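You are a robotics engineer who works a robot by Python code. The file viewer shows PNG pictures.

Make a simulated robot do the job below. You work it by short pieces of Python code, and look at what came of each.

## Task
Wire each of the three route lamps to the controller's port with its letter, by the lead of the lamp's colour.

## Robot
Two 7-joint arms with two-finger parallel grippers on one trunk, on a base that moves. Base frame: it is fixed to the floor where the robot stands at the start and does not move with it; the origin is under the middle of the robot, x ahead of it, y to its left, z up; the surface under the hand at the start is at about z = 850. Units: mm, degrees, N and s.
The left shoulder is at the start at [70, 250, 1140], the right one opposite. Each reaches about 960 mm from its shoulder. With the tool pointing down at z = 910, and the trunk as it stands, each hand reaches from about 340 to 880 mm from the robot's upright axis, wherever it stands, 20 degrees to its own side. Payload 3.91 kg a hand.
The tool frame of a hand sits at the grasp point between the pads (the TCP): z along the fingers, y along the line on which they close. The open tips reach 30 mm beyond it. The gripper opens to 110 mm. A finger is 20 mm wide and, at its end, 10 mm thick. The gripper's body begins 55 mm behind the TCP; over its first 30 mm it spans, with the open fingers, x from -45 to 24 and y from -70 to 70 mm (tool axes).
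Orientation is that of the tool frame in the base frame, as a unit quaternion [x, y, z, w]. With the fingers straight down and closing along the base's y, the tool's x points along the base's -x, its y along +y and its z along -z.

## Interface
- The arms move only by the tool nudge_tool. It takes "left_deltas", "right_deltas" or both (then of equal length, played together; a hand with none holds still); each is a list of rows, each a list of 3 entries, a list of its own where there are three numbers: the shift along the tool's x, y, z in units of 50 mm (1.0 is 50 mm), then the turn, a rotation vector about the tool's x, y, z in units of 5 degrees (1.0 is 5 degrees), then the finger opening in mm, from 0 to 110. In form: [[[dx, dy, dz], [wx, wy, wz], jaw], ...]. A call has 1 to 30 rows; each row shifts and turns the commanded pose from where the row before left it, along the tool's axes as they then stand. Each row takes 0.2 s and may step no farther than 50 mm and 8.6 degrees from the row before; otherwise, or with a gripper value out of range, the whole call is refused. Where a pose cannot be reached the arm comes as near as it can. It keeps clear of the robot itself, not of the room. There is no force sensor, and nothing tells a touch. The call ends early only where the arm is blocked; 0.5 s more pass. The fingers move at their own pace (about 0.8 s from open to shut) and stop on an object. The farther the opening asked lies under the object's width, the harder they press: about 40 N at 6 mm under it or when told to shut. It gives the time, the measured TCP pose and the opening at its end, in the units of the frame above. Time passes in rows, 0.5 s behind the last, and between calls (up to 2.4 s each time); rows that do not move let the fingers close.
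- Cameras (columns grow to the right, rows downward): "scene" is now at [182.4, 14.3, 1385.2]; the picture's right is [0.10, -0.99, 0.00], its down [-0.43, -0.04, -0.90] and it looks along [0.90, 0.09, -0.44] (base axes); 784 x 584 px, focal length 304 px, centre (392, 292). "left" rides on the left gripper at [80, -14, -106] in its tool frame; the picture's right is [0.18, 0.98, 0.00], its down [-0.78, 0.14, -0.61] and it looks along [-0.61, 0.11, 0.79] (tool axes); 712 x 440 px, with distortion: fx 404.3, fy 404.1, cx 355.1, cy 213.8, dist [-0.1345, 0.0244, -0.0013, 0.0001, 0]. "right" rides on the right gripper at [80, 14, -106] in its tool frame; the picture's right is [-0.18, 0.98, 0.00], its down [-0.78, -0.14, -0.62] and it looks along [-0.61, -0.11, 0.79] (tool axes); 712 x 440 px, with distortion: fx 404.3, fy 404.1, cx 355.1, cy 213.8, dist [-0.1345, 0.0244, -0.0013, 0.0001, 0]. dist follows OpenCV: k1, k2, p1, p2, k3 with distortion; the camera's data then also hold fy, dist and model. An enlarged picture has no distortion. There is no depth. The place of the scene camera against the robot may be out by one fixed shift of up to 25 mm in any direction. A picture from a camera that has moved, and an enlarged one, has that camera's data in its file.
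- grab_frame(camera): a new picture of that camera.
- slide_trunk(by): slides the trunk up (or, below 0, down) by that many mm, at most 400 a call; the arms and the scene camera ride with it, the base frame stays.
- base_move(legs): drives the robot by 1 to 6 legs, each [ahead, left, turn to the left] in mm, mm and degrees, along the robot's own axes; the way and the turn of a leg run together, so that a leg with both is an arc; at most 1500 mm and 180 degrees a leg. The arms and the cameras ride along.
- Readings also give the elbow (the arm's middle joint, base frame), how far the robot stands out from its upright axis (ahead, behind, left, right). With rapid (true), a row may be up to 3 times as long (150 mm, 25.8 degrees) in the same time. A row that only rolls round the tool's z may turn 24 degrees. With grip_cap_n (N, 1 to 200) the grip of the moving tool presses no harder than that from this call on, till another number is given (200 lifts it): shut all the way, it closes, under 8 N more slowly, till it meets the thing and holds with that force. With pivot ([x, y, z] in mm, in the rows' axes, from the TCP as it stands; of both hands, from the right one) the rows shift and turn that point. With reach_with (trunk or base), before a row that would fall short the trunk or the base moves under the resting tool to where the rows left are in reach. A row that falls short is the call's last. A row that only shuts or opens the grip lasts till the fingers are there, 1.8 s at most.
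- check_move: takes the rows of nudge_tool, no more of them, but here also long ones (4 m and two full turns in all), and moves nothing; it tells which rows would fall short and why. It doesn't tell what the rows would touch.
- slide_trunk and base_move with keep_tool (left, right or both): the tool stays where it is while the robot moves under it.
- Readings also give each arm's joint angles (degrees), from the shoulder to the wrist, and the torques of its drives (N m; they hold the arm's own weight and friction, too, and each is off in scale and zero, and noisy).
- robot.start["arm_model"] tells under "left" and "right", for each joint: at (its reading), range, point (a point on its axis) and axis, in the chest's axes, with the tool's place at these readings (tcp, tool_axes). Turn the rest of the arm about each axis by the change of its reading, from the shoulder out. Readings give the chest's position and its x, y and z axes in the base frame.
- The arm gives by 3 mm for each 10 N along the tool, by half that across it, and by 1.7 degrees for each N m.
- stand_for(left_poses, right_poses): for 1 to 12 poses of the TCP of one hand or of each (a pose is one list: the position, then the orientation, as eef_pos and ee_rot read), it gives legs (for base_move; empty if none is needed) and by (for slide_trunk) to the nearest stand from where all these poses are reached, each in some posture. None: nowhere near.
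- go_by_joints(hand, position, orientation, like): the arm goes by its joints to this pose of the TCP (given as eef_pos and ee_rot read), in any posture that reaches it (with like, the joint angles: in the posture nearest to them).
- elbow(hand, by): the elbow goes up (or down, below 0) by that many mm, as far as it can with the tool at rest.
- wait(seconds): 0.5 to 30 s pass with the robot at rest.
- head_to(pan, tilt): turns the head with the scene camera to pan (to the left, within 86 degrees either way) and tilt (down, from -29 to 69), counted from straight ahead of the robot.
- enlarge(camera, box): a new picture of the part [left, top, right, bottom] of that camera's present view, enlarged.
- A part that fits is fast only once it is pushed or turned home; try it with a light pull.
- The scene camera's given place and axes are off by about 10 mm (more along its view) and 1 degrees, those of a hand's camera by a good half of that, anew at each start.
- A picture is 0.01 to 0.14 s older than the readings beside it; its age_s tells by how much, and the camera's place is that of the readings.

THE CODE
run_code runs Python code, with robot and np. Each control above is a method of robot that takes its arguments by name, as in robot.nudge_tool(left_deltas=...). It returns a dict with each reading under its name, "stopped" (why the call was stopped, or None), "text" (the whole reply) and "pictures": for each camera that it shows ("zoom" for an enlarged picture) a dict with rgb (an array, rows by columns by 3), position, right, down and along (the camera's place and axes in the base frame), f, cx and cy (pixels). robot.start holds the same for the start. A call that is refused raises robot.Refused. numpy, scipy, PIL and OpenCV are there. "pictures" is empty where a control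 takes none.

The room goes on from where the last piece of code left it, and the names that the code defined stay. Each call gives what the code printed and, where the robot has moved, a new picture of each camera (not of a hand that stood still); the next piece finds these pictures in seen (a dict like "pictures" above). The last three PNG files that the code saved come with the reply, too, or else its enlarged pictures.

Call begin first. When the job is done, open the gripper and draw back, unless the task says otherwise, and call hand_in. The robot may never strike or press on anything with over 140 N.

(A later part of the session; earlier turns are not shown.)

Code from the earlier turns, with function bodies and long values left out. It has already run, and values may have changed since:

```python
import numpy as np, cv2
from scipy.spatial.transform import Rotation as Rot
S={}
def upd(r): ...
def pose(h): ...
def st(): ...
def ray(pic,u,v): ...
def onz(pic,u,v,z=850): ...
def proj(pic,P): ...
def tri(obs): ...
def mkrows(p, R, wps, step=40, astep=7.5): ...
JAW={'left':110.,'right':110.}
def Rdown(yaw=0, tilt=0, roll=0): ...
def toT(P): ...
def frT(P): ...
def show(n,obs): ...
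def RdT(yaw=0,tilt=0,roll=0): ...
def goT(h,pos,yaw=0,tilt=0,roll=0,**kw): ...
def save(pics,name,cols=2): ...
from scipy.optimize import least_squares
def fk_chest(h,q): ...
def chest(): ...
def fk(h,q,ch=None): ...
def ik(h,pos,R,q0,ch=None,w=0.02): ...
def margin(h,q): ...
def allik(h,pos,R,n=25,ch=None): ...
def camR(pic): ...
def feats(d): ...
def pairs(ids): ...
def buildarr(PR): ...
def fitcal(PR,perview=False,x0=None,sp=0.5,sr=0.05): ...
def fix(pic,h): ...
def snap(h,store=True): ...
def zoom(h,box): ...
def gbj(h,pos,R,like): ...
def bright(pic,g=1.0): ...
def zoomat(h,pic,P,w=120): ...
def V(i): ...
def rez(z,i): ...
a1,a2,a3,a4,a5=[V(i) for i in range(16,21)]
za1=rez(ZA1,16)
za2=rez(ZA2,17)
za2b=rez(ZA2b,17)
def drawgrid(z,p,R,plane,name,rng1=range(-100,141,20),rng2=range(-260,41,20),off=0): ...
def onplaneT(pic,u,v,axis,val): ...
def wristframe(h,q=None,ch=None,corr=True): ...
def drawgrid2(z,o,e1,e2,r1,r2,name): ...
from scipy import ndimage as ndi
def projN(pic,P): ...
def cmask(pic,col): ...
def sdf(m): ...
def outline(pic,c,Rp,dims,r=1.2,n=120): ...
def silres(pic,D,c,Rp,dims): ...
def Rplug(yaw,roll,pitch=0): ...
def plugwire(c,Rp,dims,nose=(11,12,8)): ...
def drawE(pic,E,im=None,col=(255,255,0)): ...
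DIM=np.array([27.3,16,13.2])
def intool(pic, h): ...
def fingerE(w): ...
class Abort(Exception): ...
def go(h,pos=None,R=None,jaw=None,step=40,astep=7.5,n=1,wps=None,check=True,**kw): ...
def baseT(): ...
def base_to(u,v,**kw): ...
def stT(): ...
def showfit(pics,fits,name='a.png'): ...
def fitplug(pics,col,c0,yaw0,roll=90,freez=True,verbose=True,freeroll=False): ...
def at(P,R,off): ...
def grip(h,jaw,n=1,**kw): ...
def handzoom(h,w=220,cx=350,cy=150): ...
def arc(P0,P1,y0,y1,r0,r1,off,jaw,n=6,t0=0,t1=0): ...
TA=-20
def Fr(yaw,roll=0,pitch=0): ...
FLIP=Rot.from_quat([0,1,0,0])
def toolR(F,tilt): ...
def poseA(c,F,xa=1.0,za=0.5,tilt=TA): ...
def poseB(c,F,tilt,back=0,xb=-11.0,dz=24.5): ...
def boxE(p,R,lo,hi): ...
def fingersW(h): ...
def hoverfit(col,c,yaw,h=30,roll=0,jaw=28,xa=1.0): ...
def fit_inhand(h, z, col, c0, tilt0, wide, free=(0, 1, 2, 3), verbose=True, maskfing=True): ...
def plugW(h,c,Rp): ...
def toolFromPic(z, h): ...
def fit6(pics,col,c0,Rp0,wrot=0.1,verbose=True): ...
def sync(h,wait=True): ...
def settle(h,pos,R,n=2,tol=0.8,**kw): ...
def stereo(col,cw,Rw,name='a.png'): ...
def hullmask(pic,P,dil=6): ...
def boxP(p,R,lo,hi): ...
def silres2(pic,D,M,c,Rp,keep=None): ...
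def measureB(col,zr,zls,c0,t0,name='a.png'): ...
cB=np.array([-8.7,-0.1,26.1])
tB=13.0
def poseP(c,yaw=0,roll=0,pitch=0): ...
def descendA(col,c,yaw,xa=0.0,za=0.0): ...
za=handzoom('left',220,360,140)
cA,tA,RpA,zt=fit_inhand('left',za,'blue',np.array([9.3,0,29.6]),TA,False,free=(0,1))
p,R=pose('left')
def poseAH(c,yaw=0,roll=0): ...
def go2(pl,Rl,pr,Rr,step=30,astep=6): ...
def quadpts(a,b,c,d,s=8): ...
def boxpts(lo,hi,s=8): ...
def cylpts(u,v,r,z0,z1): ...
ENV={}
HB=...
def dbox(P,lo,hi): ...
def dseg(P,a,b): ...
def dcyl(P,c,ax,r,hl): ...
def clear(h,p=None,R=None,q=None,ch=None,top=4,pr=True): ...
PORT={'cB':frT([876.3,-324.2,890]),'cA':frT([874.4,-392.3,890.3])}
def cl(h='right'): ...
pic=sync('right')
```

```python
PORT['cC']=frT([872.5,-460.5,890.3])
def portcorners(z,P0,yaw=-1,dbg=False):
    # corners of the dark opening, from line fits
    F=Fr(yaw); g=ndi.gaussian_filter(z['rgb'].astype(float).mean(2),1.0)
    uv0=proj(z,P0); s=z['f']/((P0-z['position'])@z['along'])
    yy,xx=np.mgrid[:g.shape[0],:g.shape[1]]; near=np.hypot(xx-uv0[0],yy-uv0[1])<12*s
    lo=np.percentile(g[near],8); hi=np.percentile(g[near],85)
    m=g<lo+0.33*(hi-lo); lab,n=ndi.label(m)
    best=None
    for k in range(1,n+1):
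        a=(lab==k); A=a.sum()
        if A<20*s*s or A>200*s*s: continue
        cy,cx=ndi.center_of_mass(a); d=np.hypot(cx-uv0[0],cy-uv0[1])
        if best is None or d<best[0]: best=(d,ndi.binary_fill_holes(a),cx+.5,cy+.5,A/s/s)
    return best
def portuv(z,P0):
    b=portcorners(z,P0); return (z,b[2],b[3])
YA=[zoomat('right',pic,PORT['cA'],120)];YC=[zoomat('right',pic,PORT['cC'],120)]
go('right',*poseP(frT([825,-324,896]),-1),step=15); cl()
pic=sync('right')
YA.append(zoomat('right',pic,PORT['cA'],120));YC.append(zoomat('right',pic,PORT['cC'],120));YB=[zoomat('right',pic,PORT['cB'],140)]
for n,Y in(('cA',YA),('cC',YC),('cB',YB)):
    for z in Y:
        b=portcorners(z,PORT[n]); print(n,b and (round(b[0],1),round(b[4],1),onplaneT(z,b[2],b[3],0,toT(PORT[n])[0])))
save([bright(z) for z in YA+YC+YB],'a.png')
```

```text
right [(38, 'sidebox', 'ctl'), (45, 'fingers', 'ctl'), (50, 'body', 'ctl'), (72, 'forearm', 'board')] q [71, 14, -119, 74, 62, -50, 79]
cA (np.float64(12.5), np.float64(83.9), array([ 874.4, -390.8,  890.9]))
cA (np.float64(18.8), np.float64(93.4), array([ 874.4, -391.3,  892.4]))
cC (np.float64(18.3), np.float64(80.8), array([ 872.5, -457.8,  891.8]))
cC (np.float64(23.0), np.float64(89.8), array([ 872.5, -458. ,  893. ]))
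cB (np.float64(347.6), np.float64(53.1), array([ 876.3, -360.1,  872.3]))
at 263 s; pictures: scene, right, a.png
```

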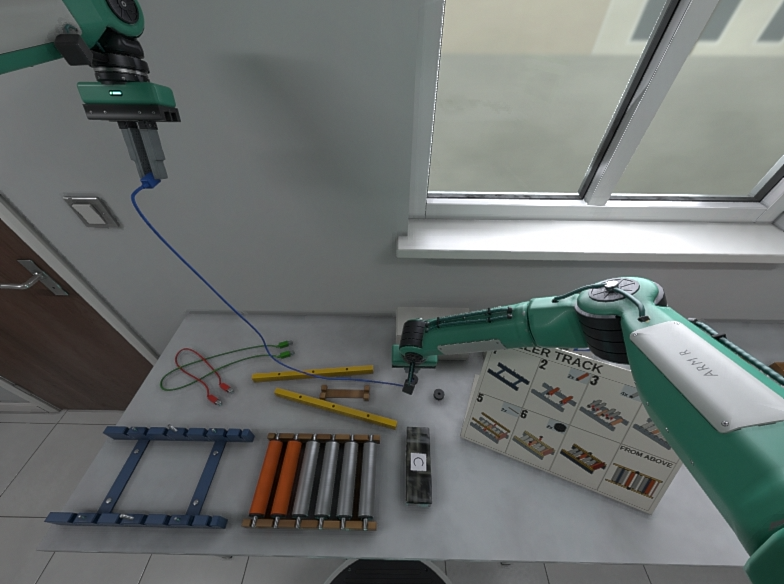

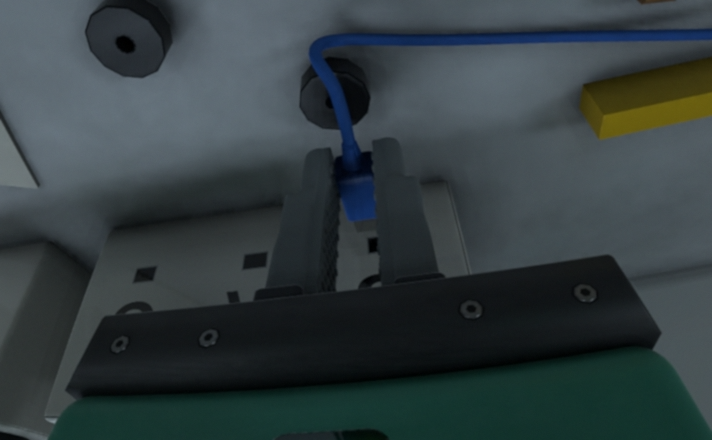

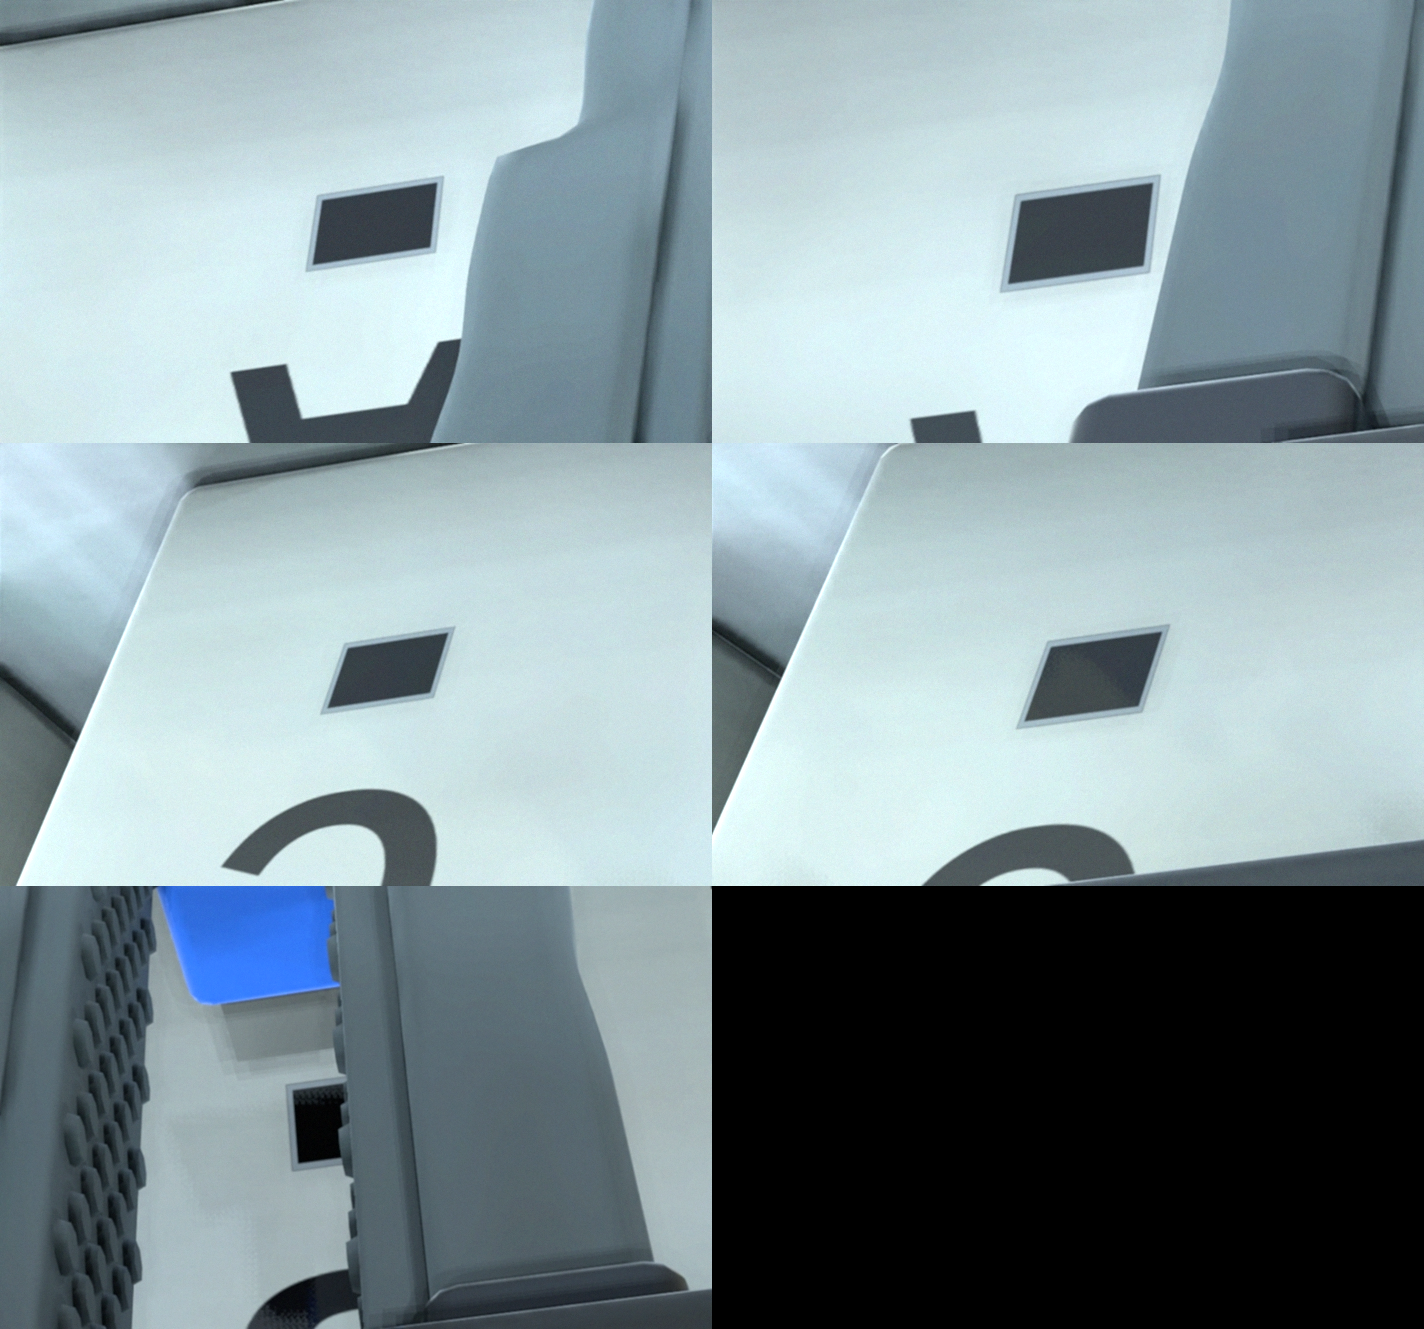

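```python
def solveports(obs,x0,verbose=True,prior=None):
    # obs: (view id, pic, index along face, (dy,dz), u, v); x: u,v,z,yaw,pitch between ports
    ids=sorted(set(o[0] for o in obs)); 
    def pt(x,i,d): return frT(x[:3])+Fr(x[3]).apply([0,-i*x[4]+d[0],d[1]])
    def f(dx):
        x=x0+dx[:5]; out=[]
        for vid,z,i,d,u,v in obs:
            P=pt(x,i,d)+dx[5+3*ids.index(vid):8+3*ids.index(vid)]
            out.append((proj(z,P)-[u,v])*((P-z['position'])@z['along'])/z['f']/0.12)
        out.append(dx[5:]/0.6); out.append(dx[:5]/(np.array([10,10,10,3,3]) if prior is None else prior))
        return np.concatenate(out)
    s=least_squares(f,np.zeros(5+3*len(ids)),loss='soft_l1',f_scale=2); x=x0+s.x[:5]
    cov=np.linalg.inv(s.jac.T@s.jac)
    offs={k:s.x[5+3*i:8+3*i] for i,k in enumerate(ids)}
    if verbose: print('ports',np.round(x,2).tolist(),'sd',np.round(np.sqrt(np.diag(cov))[:5],2).tolist(),'rms',round(np.sqrt(np.mean(s.fun[:2*len(obs)]**2)),2),offs)
    return x,offs
OBS=[]
def addc(vid,z,i,P0):
    b=portcorners(z,P0); OBS.append((vid,z,i,(0,0),b[2],b[3]))
addc(1,za1,0,PORT['cB']);addc(1,za1,1,PORT['cA']);addc(2,za2,0,PORT['cB']);addc(2,za2b,1,PORT['cA'])
addc(3,YA[0],1,PORT['cA']);addc(3,YC[0],2,PORT['cC']);addc(4,YA[1],1,PORT['cA']);addc(4,YC[1],2,PORT['cC'])
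OBS+=[(4,YB[0],0,(-6.5,-4.5),292.5,1090.5-886),(4,YB[0],0,(-6.5,4.5),298,1163.5-886)]
OBS+=[(5,a3,1,(0,0),452,70),(5,a3,2,(0,0),387,125)]
XC,offs=solveports(OBS,np.array([876.3,-324.2,890,-1,67.5]))
```

```text
ports [875.34, -323.97, 890.97, -0.89, 67.94] sd [1.05, 0.33, 0.84, 0.08, 0.36] rms 0.57 {1: array([-0.2, -0.4, -0.2]), 2: array([-0.3, -0.5, -0.2]), 3: array([ 0.3,  1. , -0.3]), 4: array([1. , 0.3, 0.7]), 5: array([-0.6, -0.3,  0.1])}
at 263 s; pictures: none, as the robot has not moved
```

```python
FY=-0.9; AX=Fr(FY).apply([1,0,0]); LT=Fr(FY).apply([0,1,0])
for i,n in enumerate(['cB','cA','cC']): PORT[n]=frT(XC[:3])-LT*i*XC[4]
TIP=26.65
def rectE(c,F,w,h):
    P=[c+F.apply([0,a*w/2,b*h/2]) for a,b in((-1,-1),(1,-1),(1,1),(-1,1))]
    return [(P[i],P[(i+1)%4]) for i in range(4)]
def alignview(port,name='a.png',w=120,yaw=None):
    yaw=FY if yaw is None else yaw; ax=Fr(yaw).apply([1,0,0])
    pic=sync('right'); z=zoom('right',[365-w/2,225-w*.309,365+w/2,225+w*.309]); pr,Rr=toolFromPic(z,'right')
    Rp=Rr*(Rot.from_euler('y',-tB,degrees=True)*FLIP).inv(); c=pr+Rr.apply(cB); d=Rp.apply([1,0,0])
    s=((port-c)@ax)/(d@ax); hit=c+d*s
    print('gap',round(s-TIP,1),'off (lat,up)',Fr(yaw).inv().apply(hit-port)[1:],'angles',(Fr(yaw).inv()*Rp).as_euler('ZYX',degrees=True))
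    im0=cv2.resize(np.ascontiguousarray(bright(z,.7)),None,fx=1,fy=1)
    im=im0.copy()
    drawE(z,plugwire(c,Rp.as_matrix(),DIM,(13,12,8)),im,(255,255,0)); drawE(z,rectE(hit,Rp,13,9),im,(255,0,0)); drawE(z,rectE(port,Fr(yaw),13,9),im,(0,255,0))
    save([im0,im],name); return z
def toport(port,gap,dy=0,dz=0,yaw=None,**kw):
    yaw=FY if yaw is None else yaw
    return settle('right',*poseP(port+Fr(yaw).apply([-TIP-gap,dy,dz]),yaw),**kw)
print(toport(PORT['cB'],5,step=8)); cl()
z=alignview(PORT['cB'])
```

```text
[ 1.1 -1.5  0.7]
right [(23, 'sidebox', 'ctl'), (26, 'fingers', 'ctl'), (32, 'body', 'ctl'), (66, 'flange', 'ctl')] q [71, 13, -119, 70, 66, -48, 75]
gap 4.3 off (lat,up) [-1.1  0.5] angles [0.4 0.1 0.4]
at 267 s; pictures: scene, right, a.png
```

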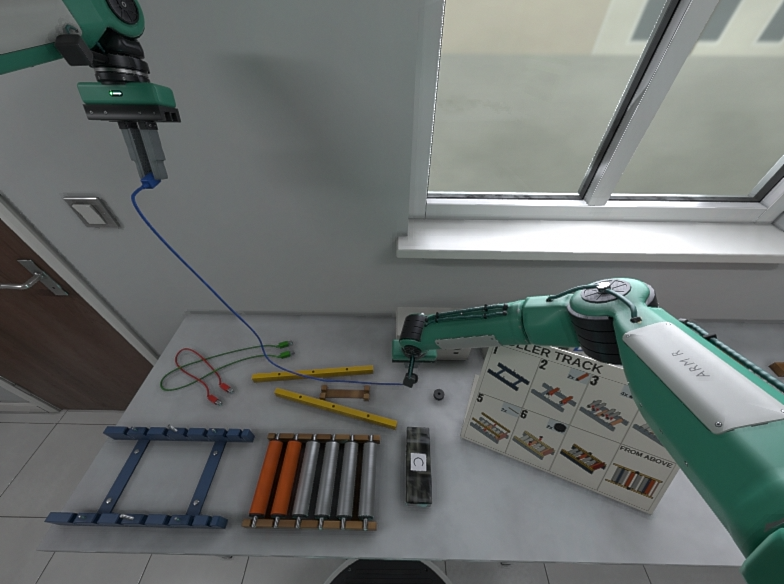

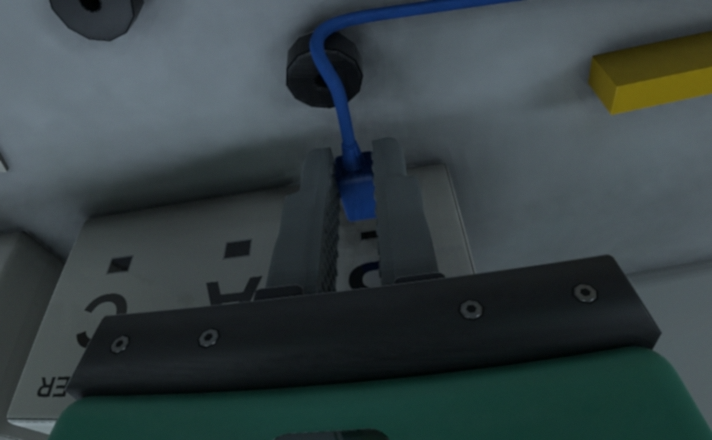

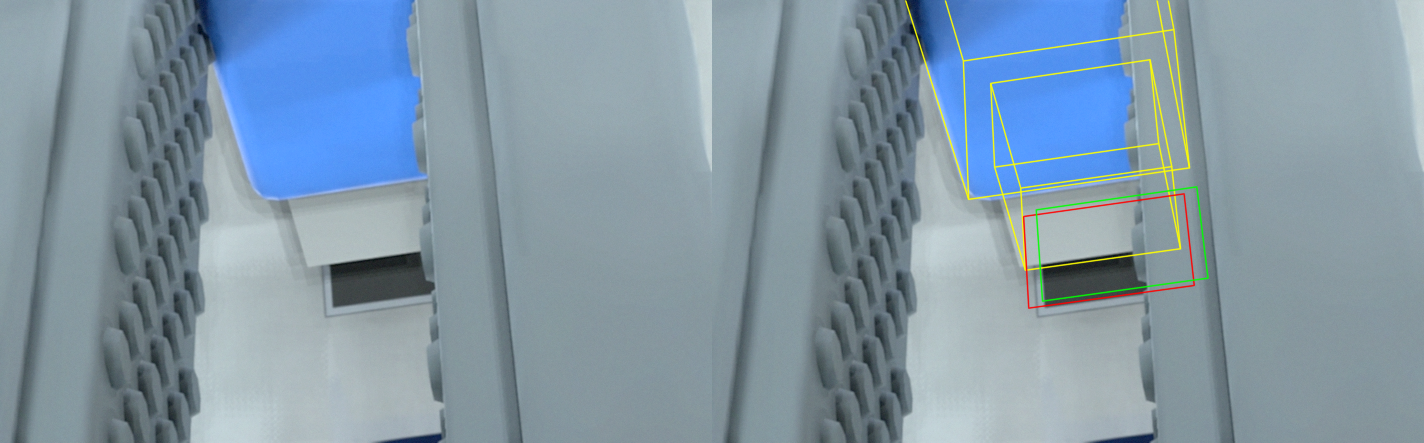

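```python
def nudge(h,d,n=1,**kw):
    p,R=pose(h); dl=R.inv().apply(np.array(d,float))/n/50
    r=upd(robot.nudge_tool(**{h+'_deltas':[[dl.tolist(),[0,0,0],float(JAW[h])]]*n},**kw)); return r
def nF(f,l,u,n=1,h='right',yaw=None):
    return nudge(h,Fr(FY if yaw is None else yaw).apply([f,l,u]),n)
cB=cB+[0,-0.4,0]
nF(2.0,1.8,0)
z=alignview(PORT['cB']); print(S['right_joint torques'])
```

```text
gap 3.3 off (lat,up) [1.  1.6] angles [0.4 0.1 0.4]
[36.89, -1.22, 3.57, 1.73, -0.13, 0.2, 0.08]
at 268 s; pictures: scene, a.png
```

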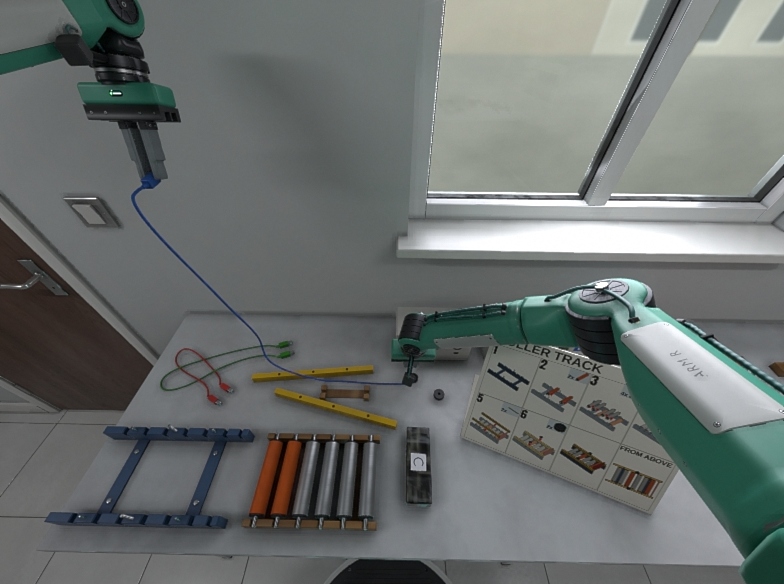

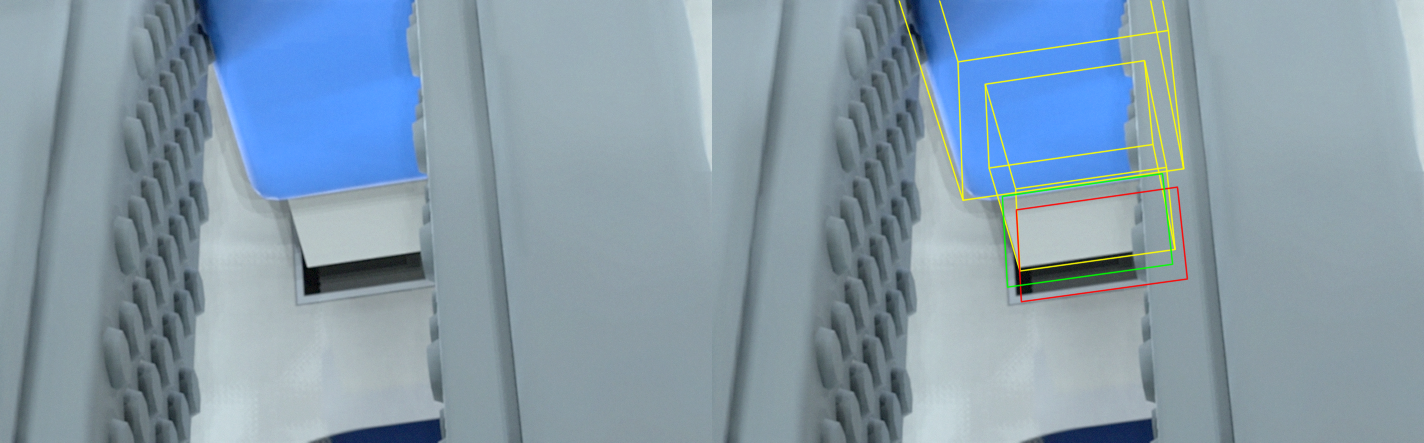

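```python
nF(8,-0.2,-0.2,n=4)
z=alignview(PORT['cB']); print(S['right_joint torques'])
```

```text
gap -3.1 off (lat,up) [-0.3  0.4] angles [0.3 0.3 0.3]
[39.91, -1.29, 4.01, -0.06, -0.51, 0.46, 0.08]
at 269 s; pictures: scene, right, a.png
```

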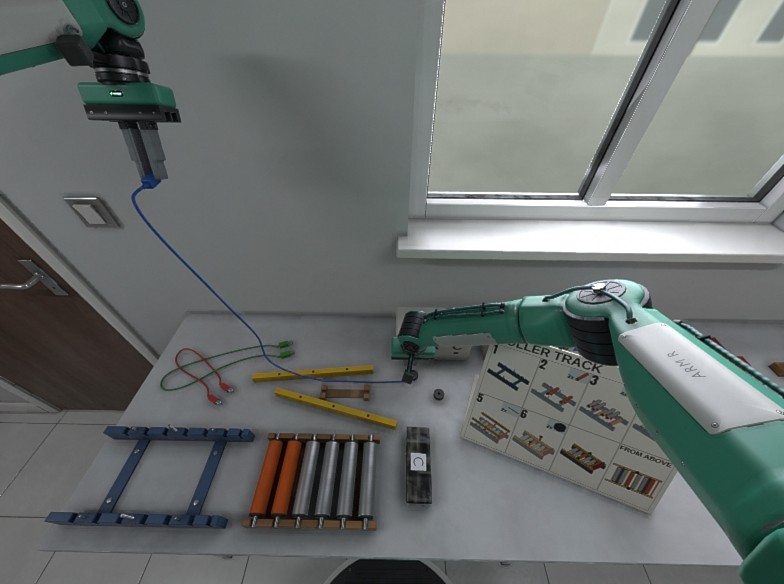

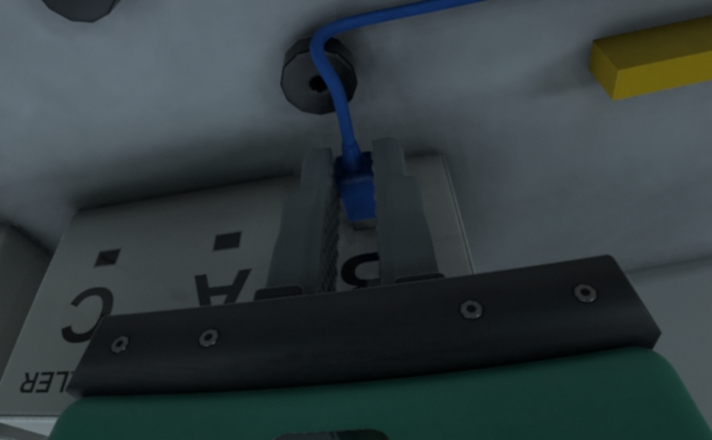

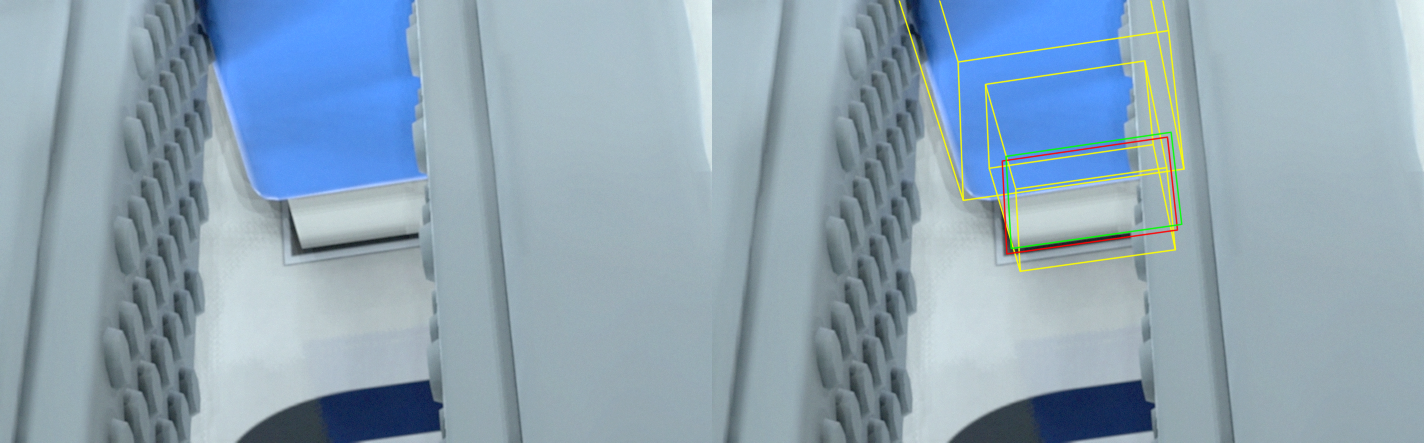

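```python
def status(port,yaw=None):
    yaw=FY if yaw is None else yaw
    pic=sync('right',False); pr,Rr=pose('right'); c=pr+Rr.apply(cB)
    o=Fr(yaw).inv().apply(c-port); Rp=Rr*(Rot.from_euler('y',-tB,degrees=True)*FLIP).inv()
    print('depth',round(o[0]+TIP,1),'lat,up',o[1:],'ang',(Fr(yaw).inv()*Rp).as_euler('ZYX',degrees=True),'tq',S['right_joint torques'],'w',S['right_width'])
for i in range(3):
    nF(3,0,0,n=2); status(PORT['cB'])
z=alignview(PORT['cB'])
```

```text
depth 5.8 lat,up [1.1 0.7] ang [0.3 0.2 0.3] tq [39.64, -1.86, 4.24, -0.32, -0.53, 0.51, 0.04] w 14.8
depth 7.2 lat,up [1.1 0.3] ang [0.2 0.2 0.2] tq [42.3, -1.92, 4.88, -1.77, -0.86, 0.85, 0.02] w 14.8
depth 7.6 lat,up [0.4 0.1] ang [0.2 0.5 0.2] tq [45.33, -1.27, 5.27, -3.62, -1.28, 1.15, 0.0] w 14.8
gap -10.1 off (lat,up) [0.1 0.7] angles [0.1 0.4 0.2]
at 272 s; pictures: scene, right, a.png
```

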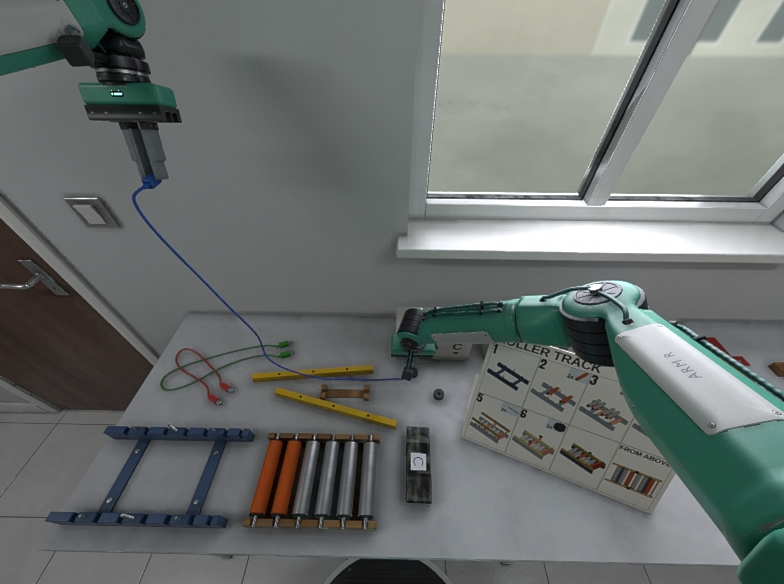

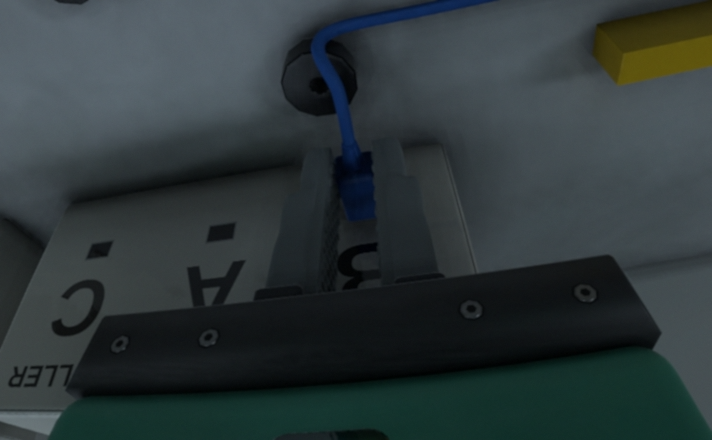

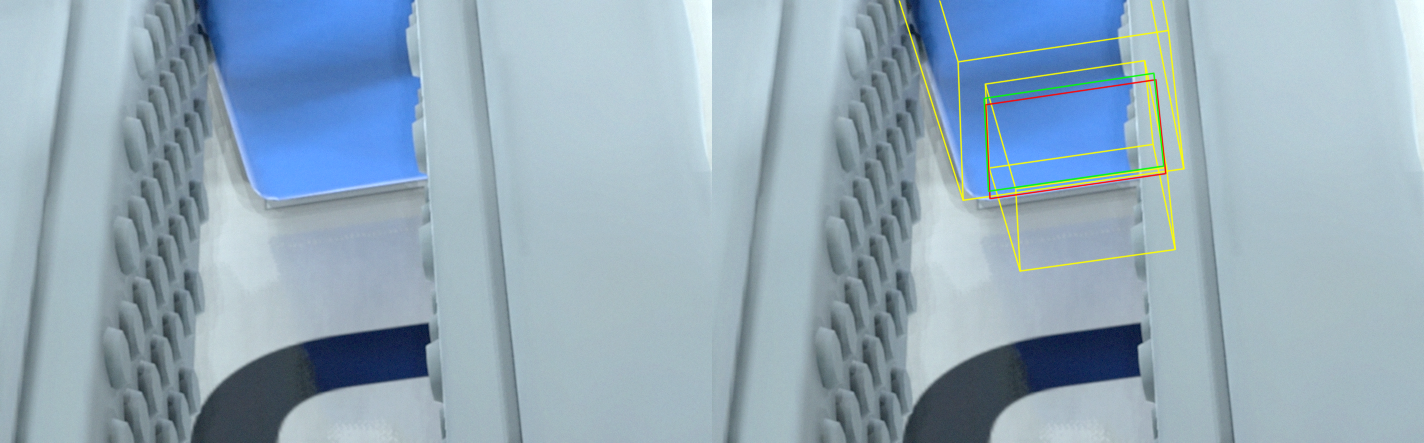

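```python
status(PORT['cB'])
for i in range(3):
    nF(2.5,0,0,n=2); upd(robot.wait(seconds=.5)); status(PORT['cB'])
    t=S['right_joint torques']
    if np.hypot(t[4]+.13,t[5]-.2)>3.6: break
z=alignview(PORT['cB'])
```

```text
depth 10.1 lat,up [0.1 0.8] ang [0.1 0.4 0.2] tq [44.04, -0.73, 4.56, -1.46, -1.03, 1.03, 0.07] w 14.8
depth 11.3 lat,up [1.1 0.4] ang [0.1 0.4 0.3] tq [44.41, -1.25, 4.77, -2.36, -1.11, 1.09, 0.04] w 14.8
depth 11.6 lat,up [1.2 1.1] ang [0.1 0.7 0.1] tq [47.41, -0.65, 5.25, -4.09, -1.51, 1.43, 0.04] w 14.8
depth 12.5 lat,up [2.5 1.3] ang [0.1 0.9 0.1] tq [50.36, 0.38, 5.58, -6.32, -1.89, 1.72, -0.01] w 14.8
gap -12.5 off (lat,up) [2.5 1.1] angles [0.1 0.9 0.1]
at 276 s; pictures: scene, a.png
```

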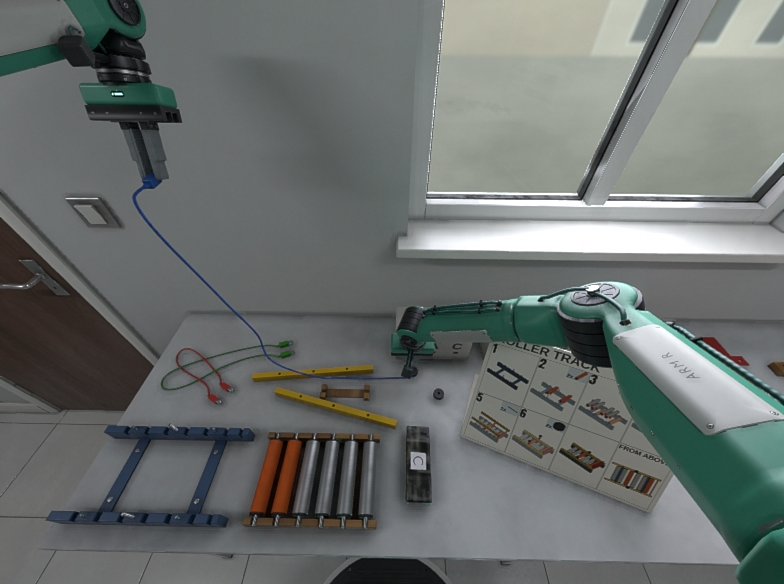

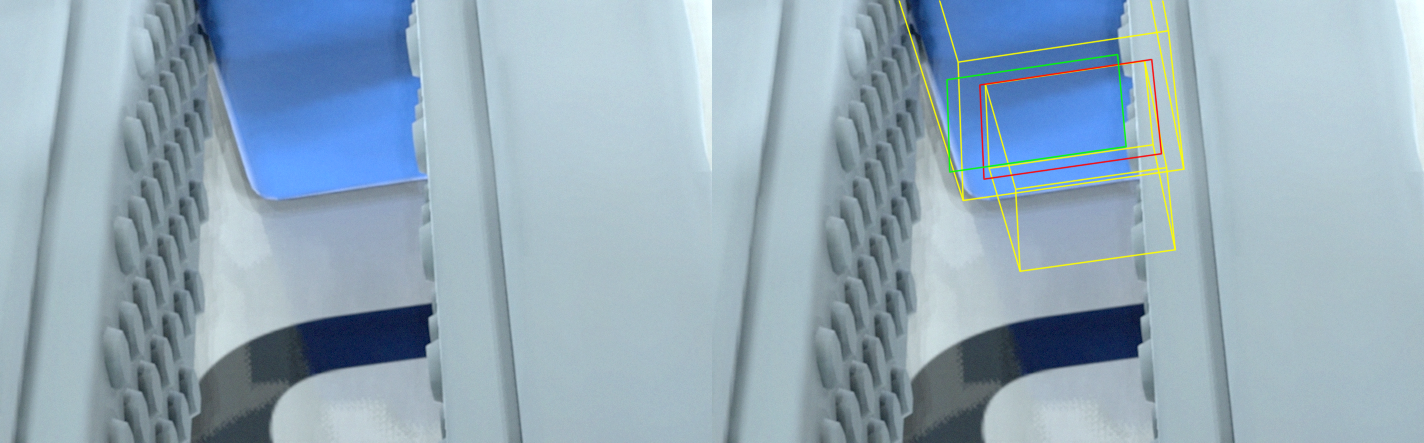

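```python
def facemark():
    z=zoom('right',[305,188,425,262]); g=ndi.gaussian_filter(z['rgb'].astype(float)[:,330:400].mean(2).mean(1),2)
    d=np.diff(g); k=215+np.argmin(d[215:]); return z,k
print(facemark()[1])
ims=[]
for i in range(3):
    nF(3,0,0,n=2); upd(robot.wait(seconds=.5)); status(PORT['cB']); z,k=facemark(); print(k); ims.append(bright(z,.7))
    t=S['right_joint torques']
    if np.hypot(t[4]+.13,t[5]-.2)>4.0: break
save(ims,'a.png')
```

```text
311
depth 12.0 lat,up [1.4 1. ] ang [0.3 1.1 0.2] tq [54.39, 2.68, 6.08, -9.76, -2.51, 2.01, 0.0] w 14.8
310
depth 12.2 lat,up [0.5 0.5] ang [0.2 1.4 0.1] tq [58.84, 3.74, 6.64, -11.95, -3.05, 2.54, -0.01] w 14.8
309
depth 13.0 lat,up [1.1 0.9] ang [0.3 1.9 0.1] tq [64.03, 4.12, 7.51, -14.6, -3.74, 3.18, 0.02] w 14.8
309
at 279 s; pictures: scene, a.png
```

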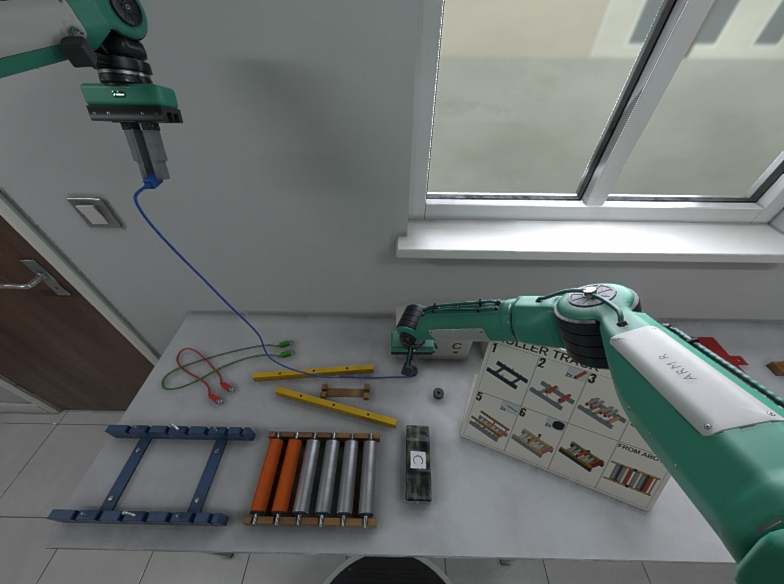

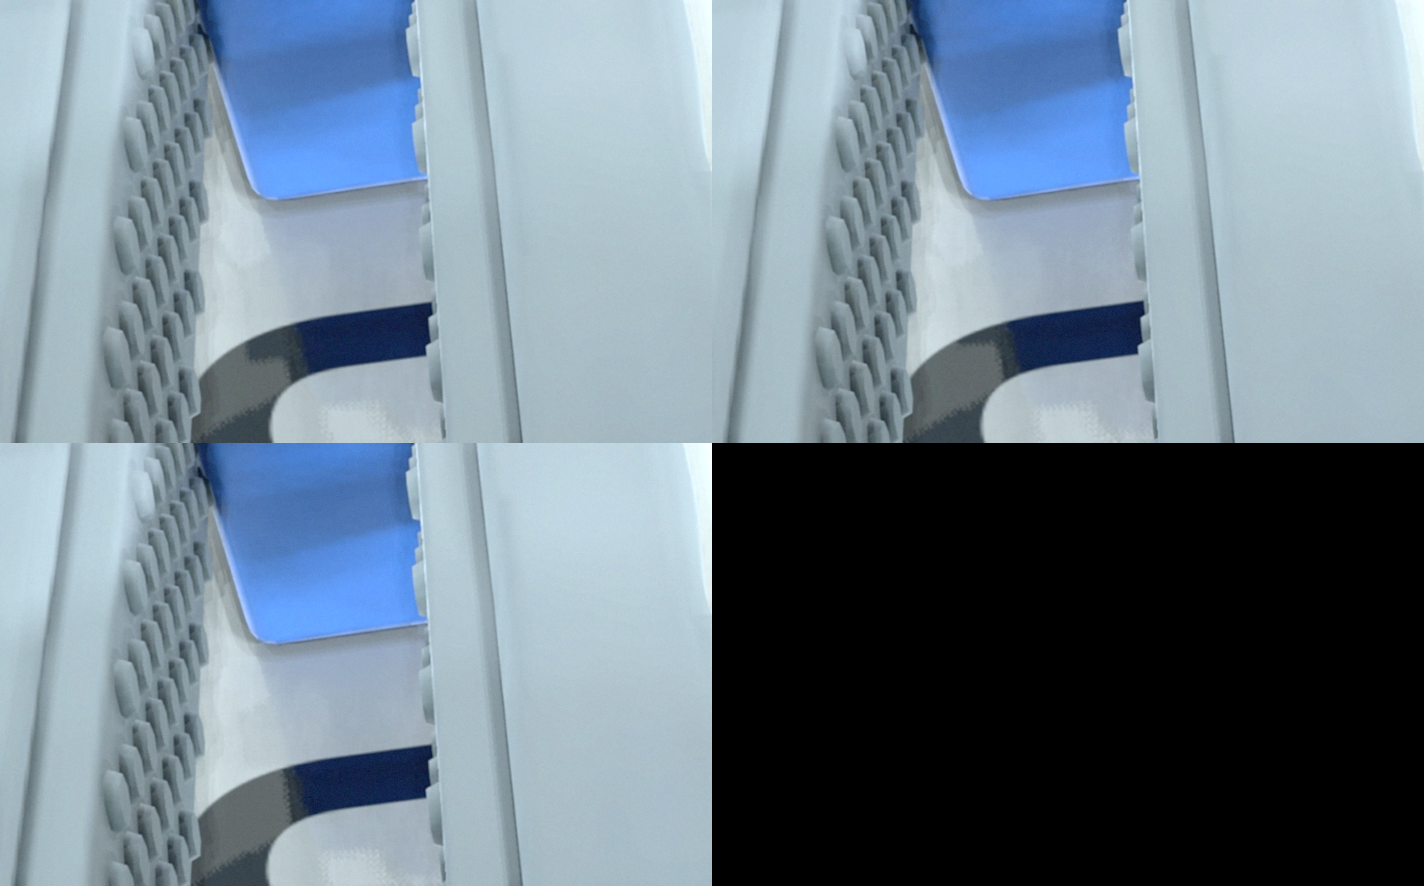

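```python
nF(-14,0,0,n=5); upd(robot.wait(seconds=.5)); status(PORT['cB']); print(facemark()[1])
for i in range(4):
    t=S['right_joint torques']
    if (t[5]-.2)-(t[4]+.13)<-0.7: break
    nF(-2,0,0,n=2); upd(robot.wait(seconds=.5)); status(PORT['cB']); z,k=facemark(); print(k)
```

```text
depth 13.2 lat,up [ 0.6 -0.4] ang [0.2 0.7 0.3] tq [45.39, 0.54, 4.44, -2.71, -1.21, 0.91, 0.11] w 14.8
315
depth 12.1 lat,up [ 2.1 -0.1] ang [0.2 0.3 0.3] tq [41.25, -1.45, 4.19, -0.33, -0.66, 0.64, 0.09] w 14.8
316
depth 11.0 lat,up [0.8 1.1] ang [0.3 0.  0.3] tq [38.49, -1.38, 3.82, 1.46, -0.32, 0.4, 0.12] w 14.8
318
depth 11.8 lat,up [1.1 0.1] ang [ 0.2 -0.2  0.4] tq [34.9, -1.99, 3.12, 3.69, 0.14, -0.01, 0.15] w 14.8
320
depth 11.8 lat,up [ 0.6 -0.2] ang [ 0.3 -0.5  0.3] tq [31.99, -2.48, 2.56, 5.2, 0.56, -0.3, 0.17] w 14.8
321
at 286 s; pictures: scene, left, 503_zoom.png, 507_zoom.png, 511_zoom.png
```

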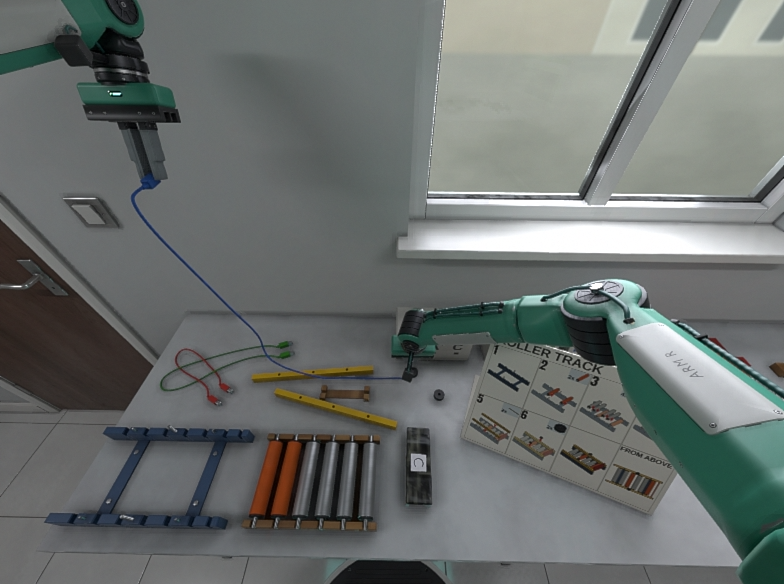

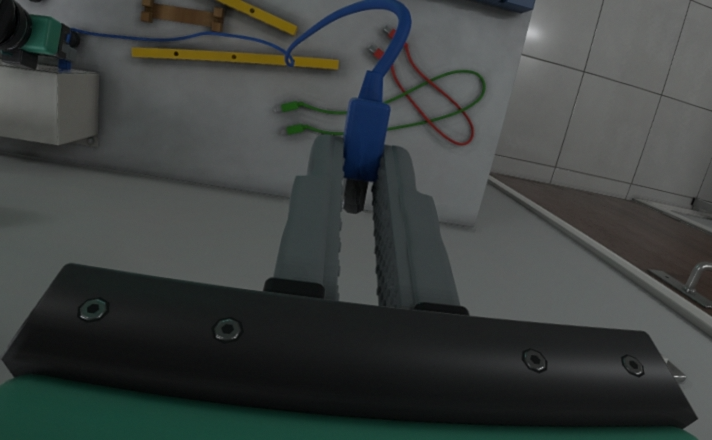

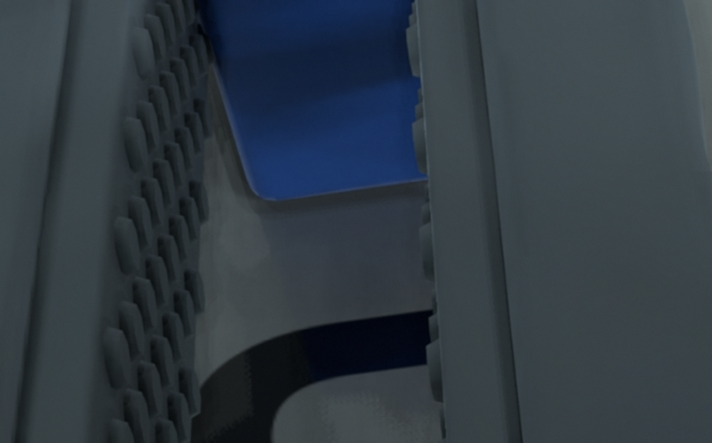

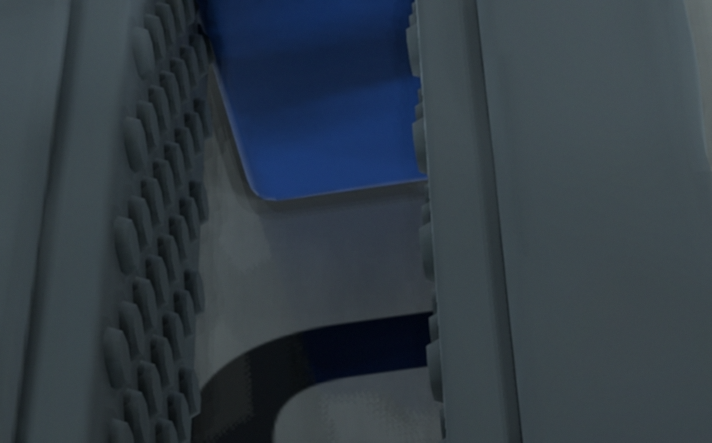

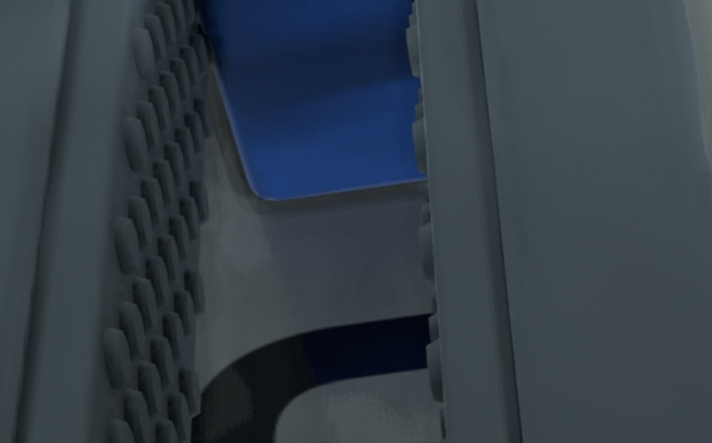

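```python
nF(15,0,0,n=6); upd(robot.wait(seconds=.5)); status(PORT['cB']); print(facemark()[1])
nF(-9,0,0,n=4); upd(robot.wait(seconds=.5)); status(PORT['cB']); print(facemark()[1])
grip('right',28,2); upd(robot.wait(seconds=.5)); za=handzoom('right',170,355,195)
nF(-8,0,50,n=5); cl()
zb=handzoom('right',200,355,120)
grip('right',90,1)
goT('right',[815,-300,990],-35,-5); cl()
pic=sync('right'); zc=zoomat('right',pic,PORT['cB']-AX*10,140)
save([bright(za),bright(zb),bright(zc)],'a.png')
```

```text
depth 13.1 lat,up [1.  0.1] ang [0.3 1.  0.1] tq [51.99, 3.02, 5.32, -9.07, -2.34, 1.81, 0.04] w 14.8
314
depth 11.8 lat,up [1.3 0.1] ang [0.3 0.1 0.2] tq [38.98, -0.97, 3.68, 0.02, -0.57, 0.68, 0.1] w 14.8
317
right [(17, 'fingers', 'ctl'), (57, 'body', 'ctl'), (67, 'sidebox', 'ctl'), (91, 'forearm', 'board')] q [75, 15, -117, 74, 68, -52, 74]
right [(39, 'fingers', 'ctl'), (71, 'body', 'ctl'), (79, 'sidebox', 'ctl'), (105, 'forearm', 'board')] q [73, 14, -108, 70, 87, -63, 92]
at 295 s; pictures: scene, right, a.png
```

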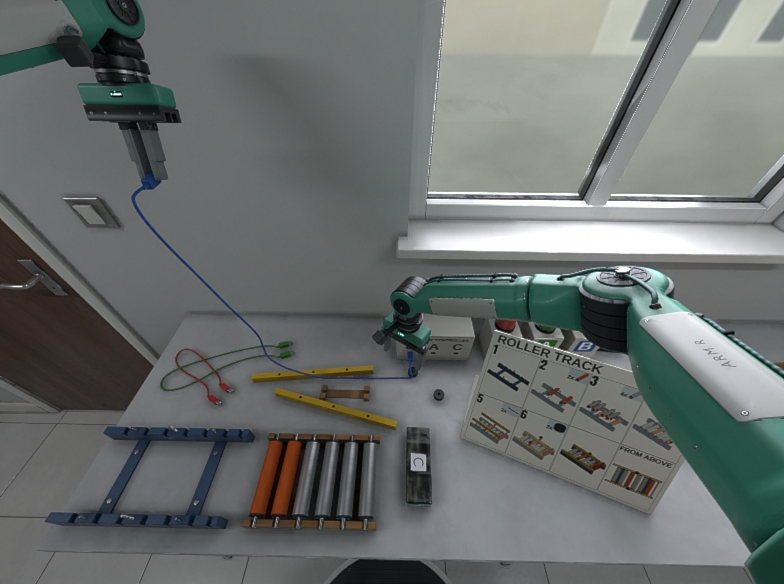

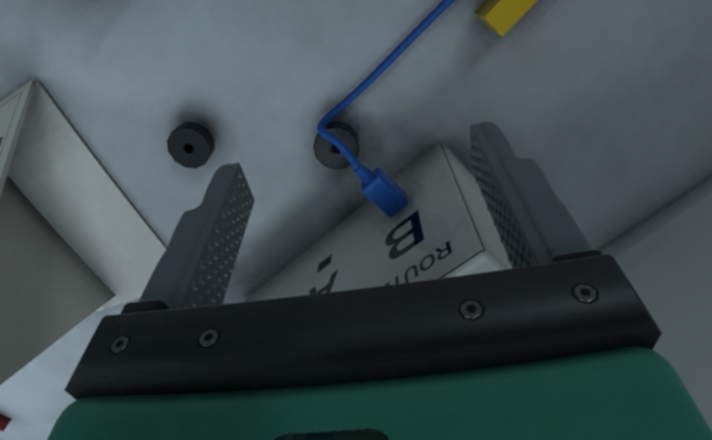

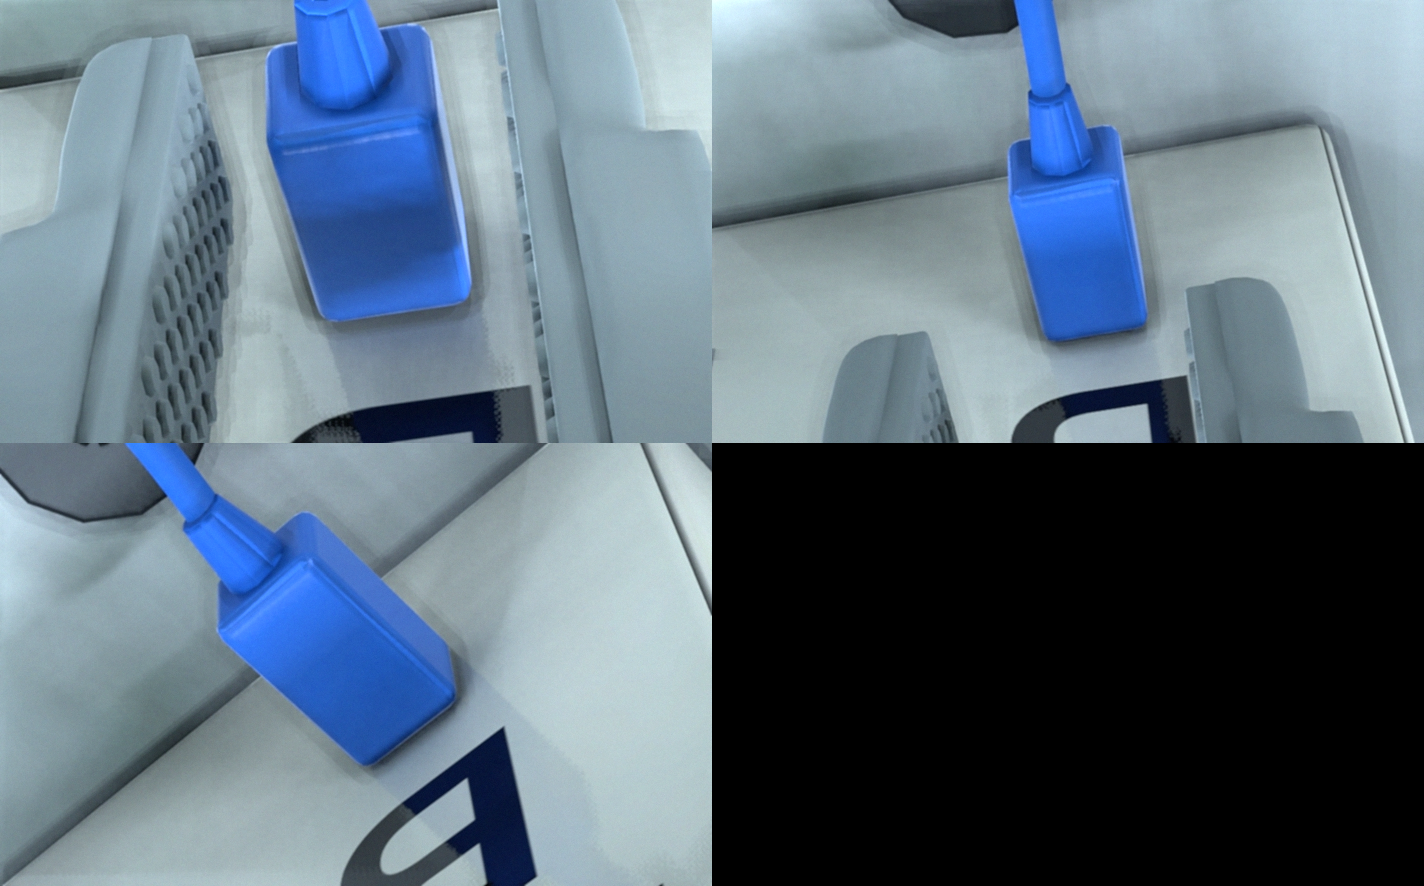

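```python
goT('right',[800,-330,1150],-10,0)
goT('right',[760,-500,1300],0,0)
go('left',*poseAH(frT([830,100,1380]),0))
base_to(235,-440,keep_tool='left')
stT()
for c,t in (([790,-780,1200],0),([790,-800,1050],0),([790,-800,960],10),([800,-708,960],10)):
    clear('right',frT(c),RdT(0,t))
```

```text
base (array([ 233.8, -440.1]), 10.1)
left [ 848.6  100.7 1404.6] yaw,tilt,roll [ -0.2 -20.3  -0.3] w 12.5 q [115.2, 53.5, -115.8, 62.3, 107.6, -112.4, 6.2] elbow [ 536.9  118.5 1564.3]
right [ 795.1 -680.9 1299. ] yaw,tilt,roll [-0.2  0.2  0.2] w 90.5 q [103.5, 49.2, -103.5, 107.9, 97.0, -83.8, 57.3] elbow [ 577.3 -981.5 1527.5]
base (array([ 233.8, -440.1]), 10.1) chest z 1466.3 clock 305.8
right [(107, 'fingers', 'board'), (152, 'body', 'board'), (164, 'fingers', 'lampB'), (170, 'fingers', 'lampA')] q [96, 59, -109, 105, 89, -75, 46]
right [(32, 'cam', 'board'), (68, 'body', 'board'), (72, 'camarm', 'board'), (82, 'fingers', 'lampB')] q [83, 55, -115, 96, 82, -60, 44]
right [(12, 'cam', 'board'), (38, 'wrist', 'board'), (41, 'camarm', 'board'), (43, 'cam', 'rib2')] q [73, 52, -116, 92, 65, -45, 54]
right [(-6, 'cam', 'board'), (15, 'wrist', 'board'), (19, 'camarm', 'board'), (30, 'flange', 'board')] q [72, 43, -114, 93, 61, -50, 64]
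at 306 s; pictures: scene, right, left
```

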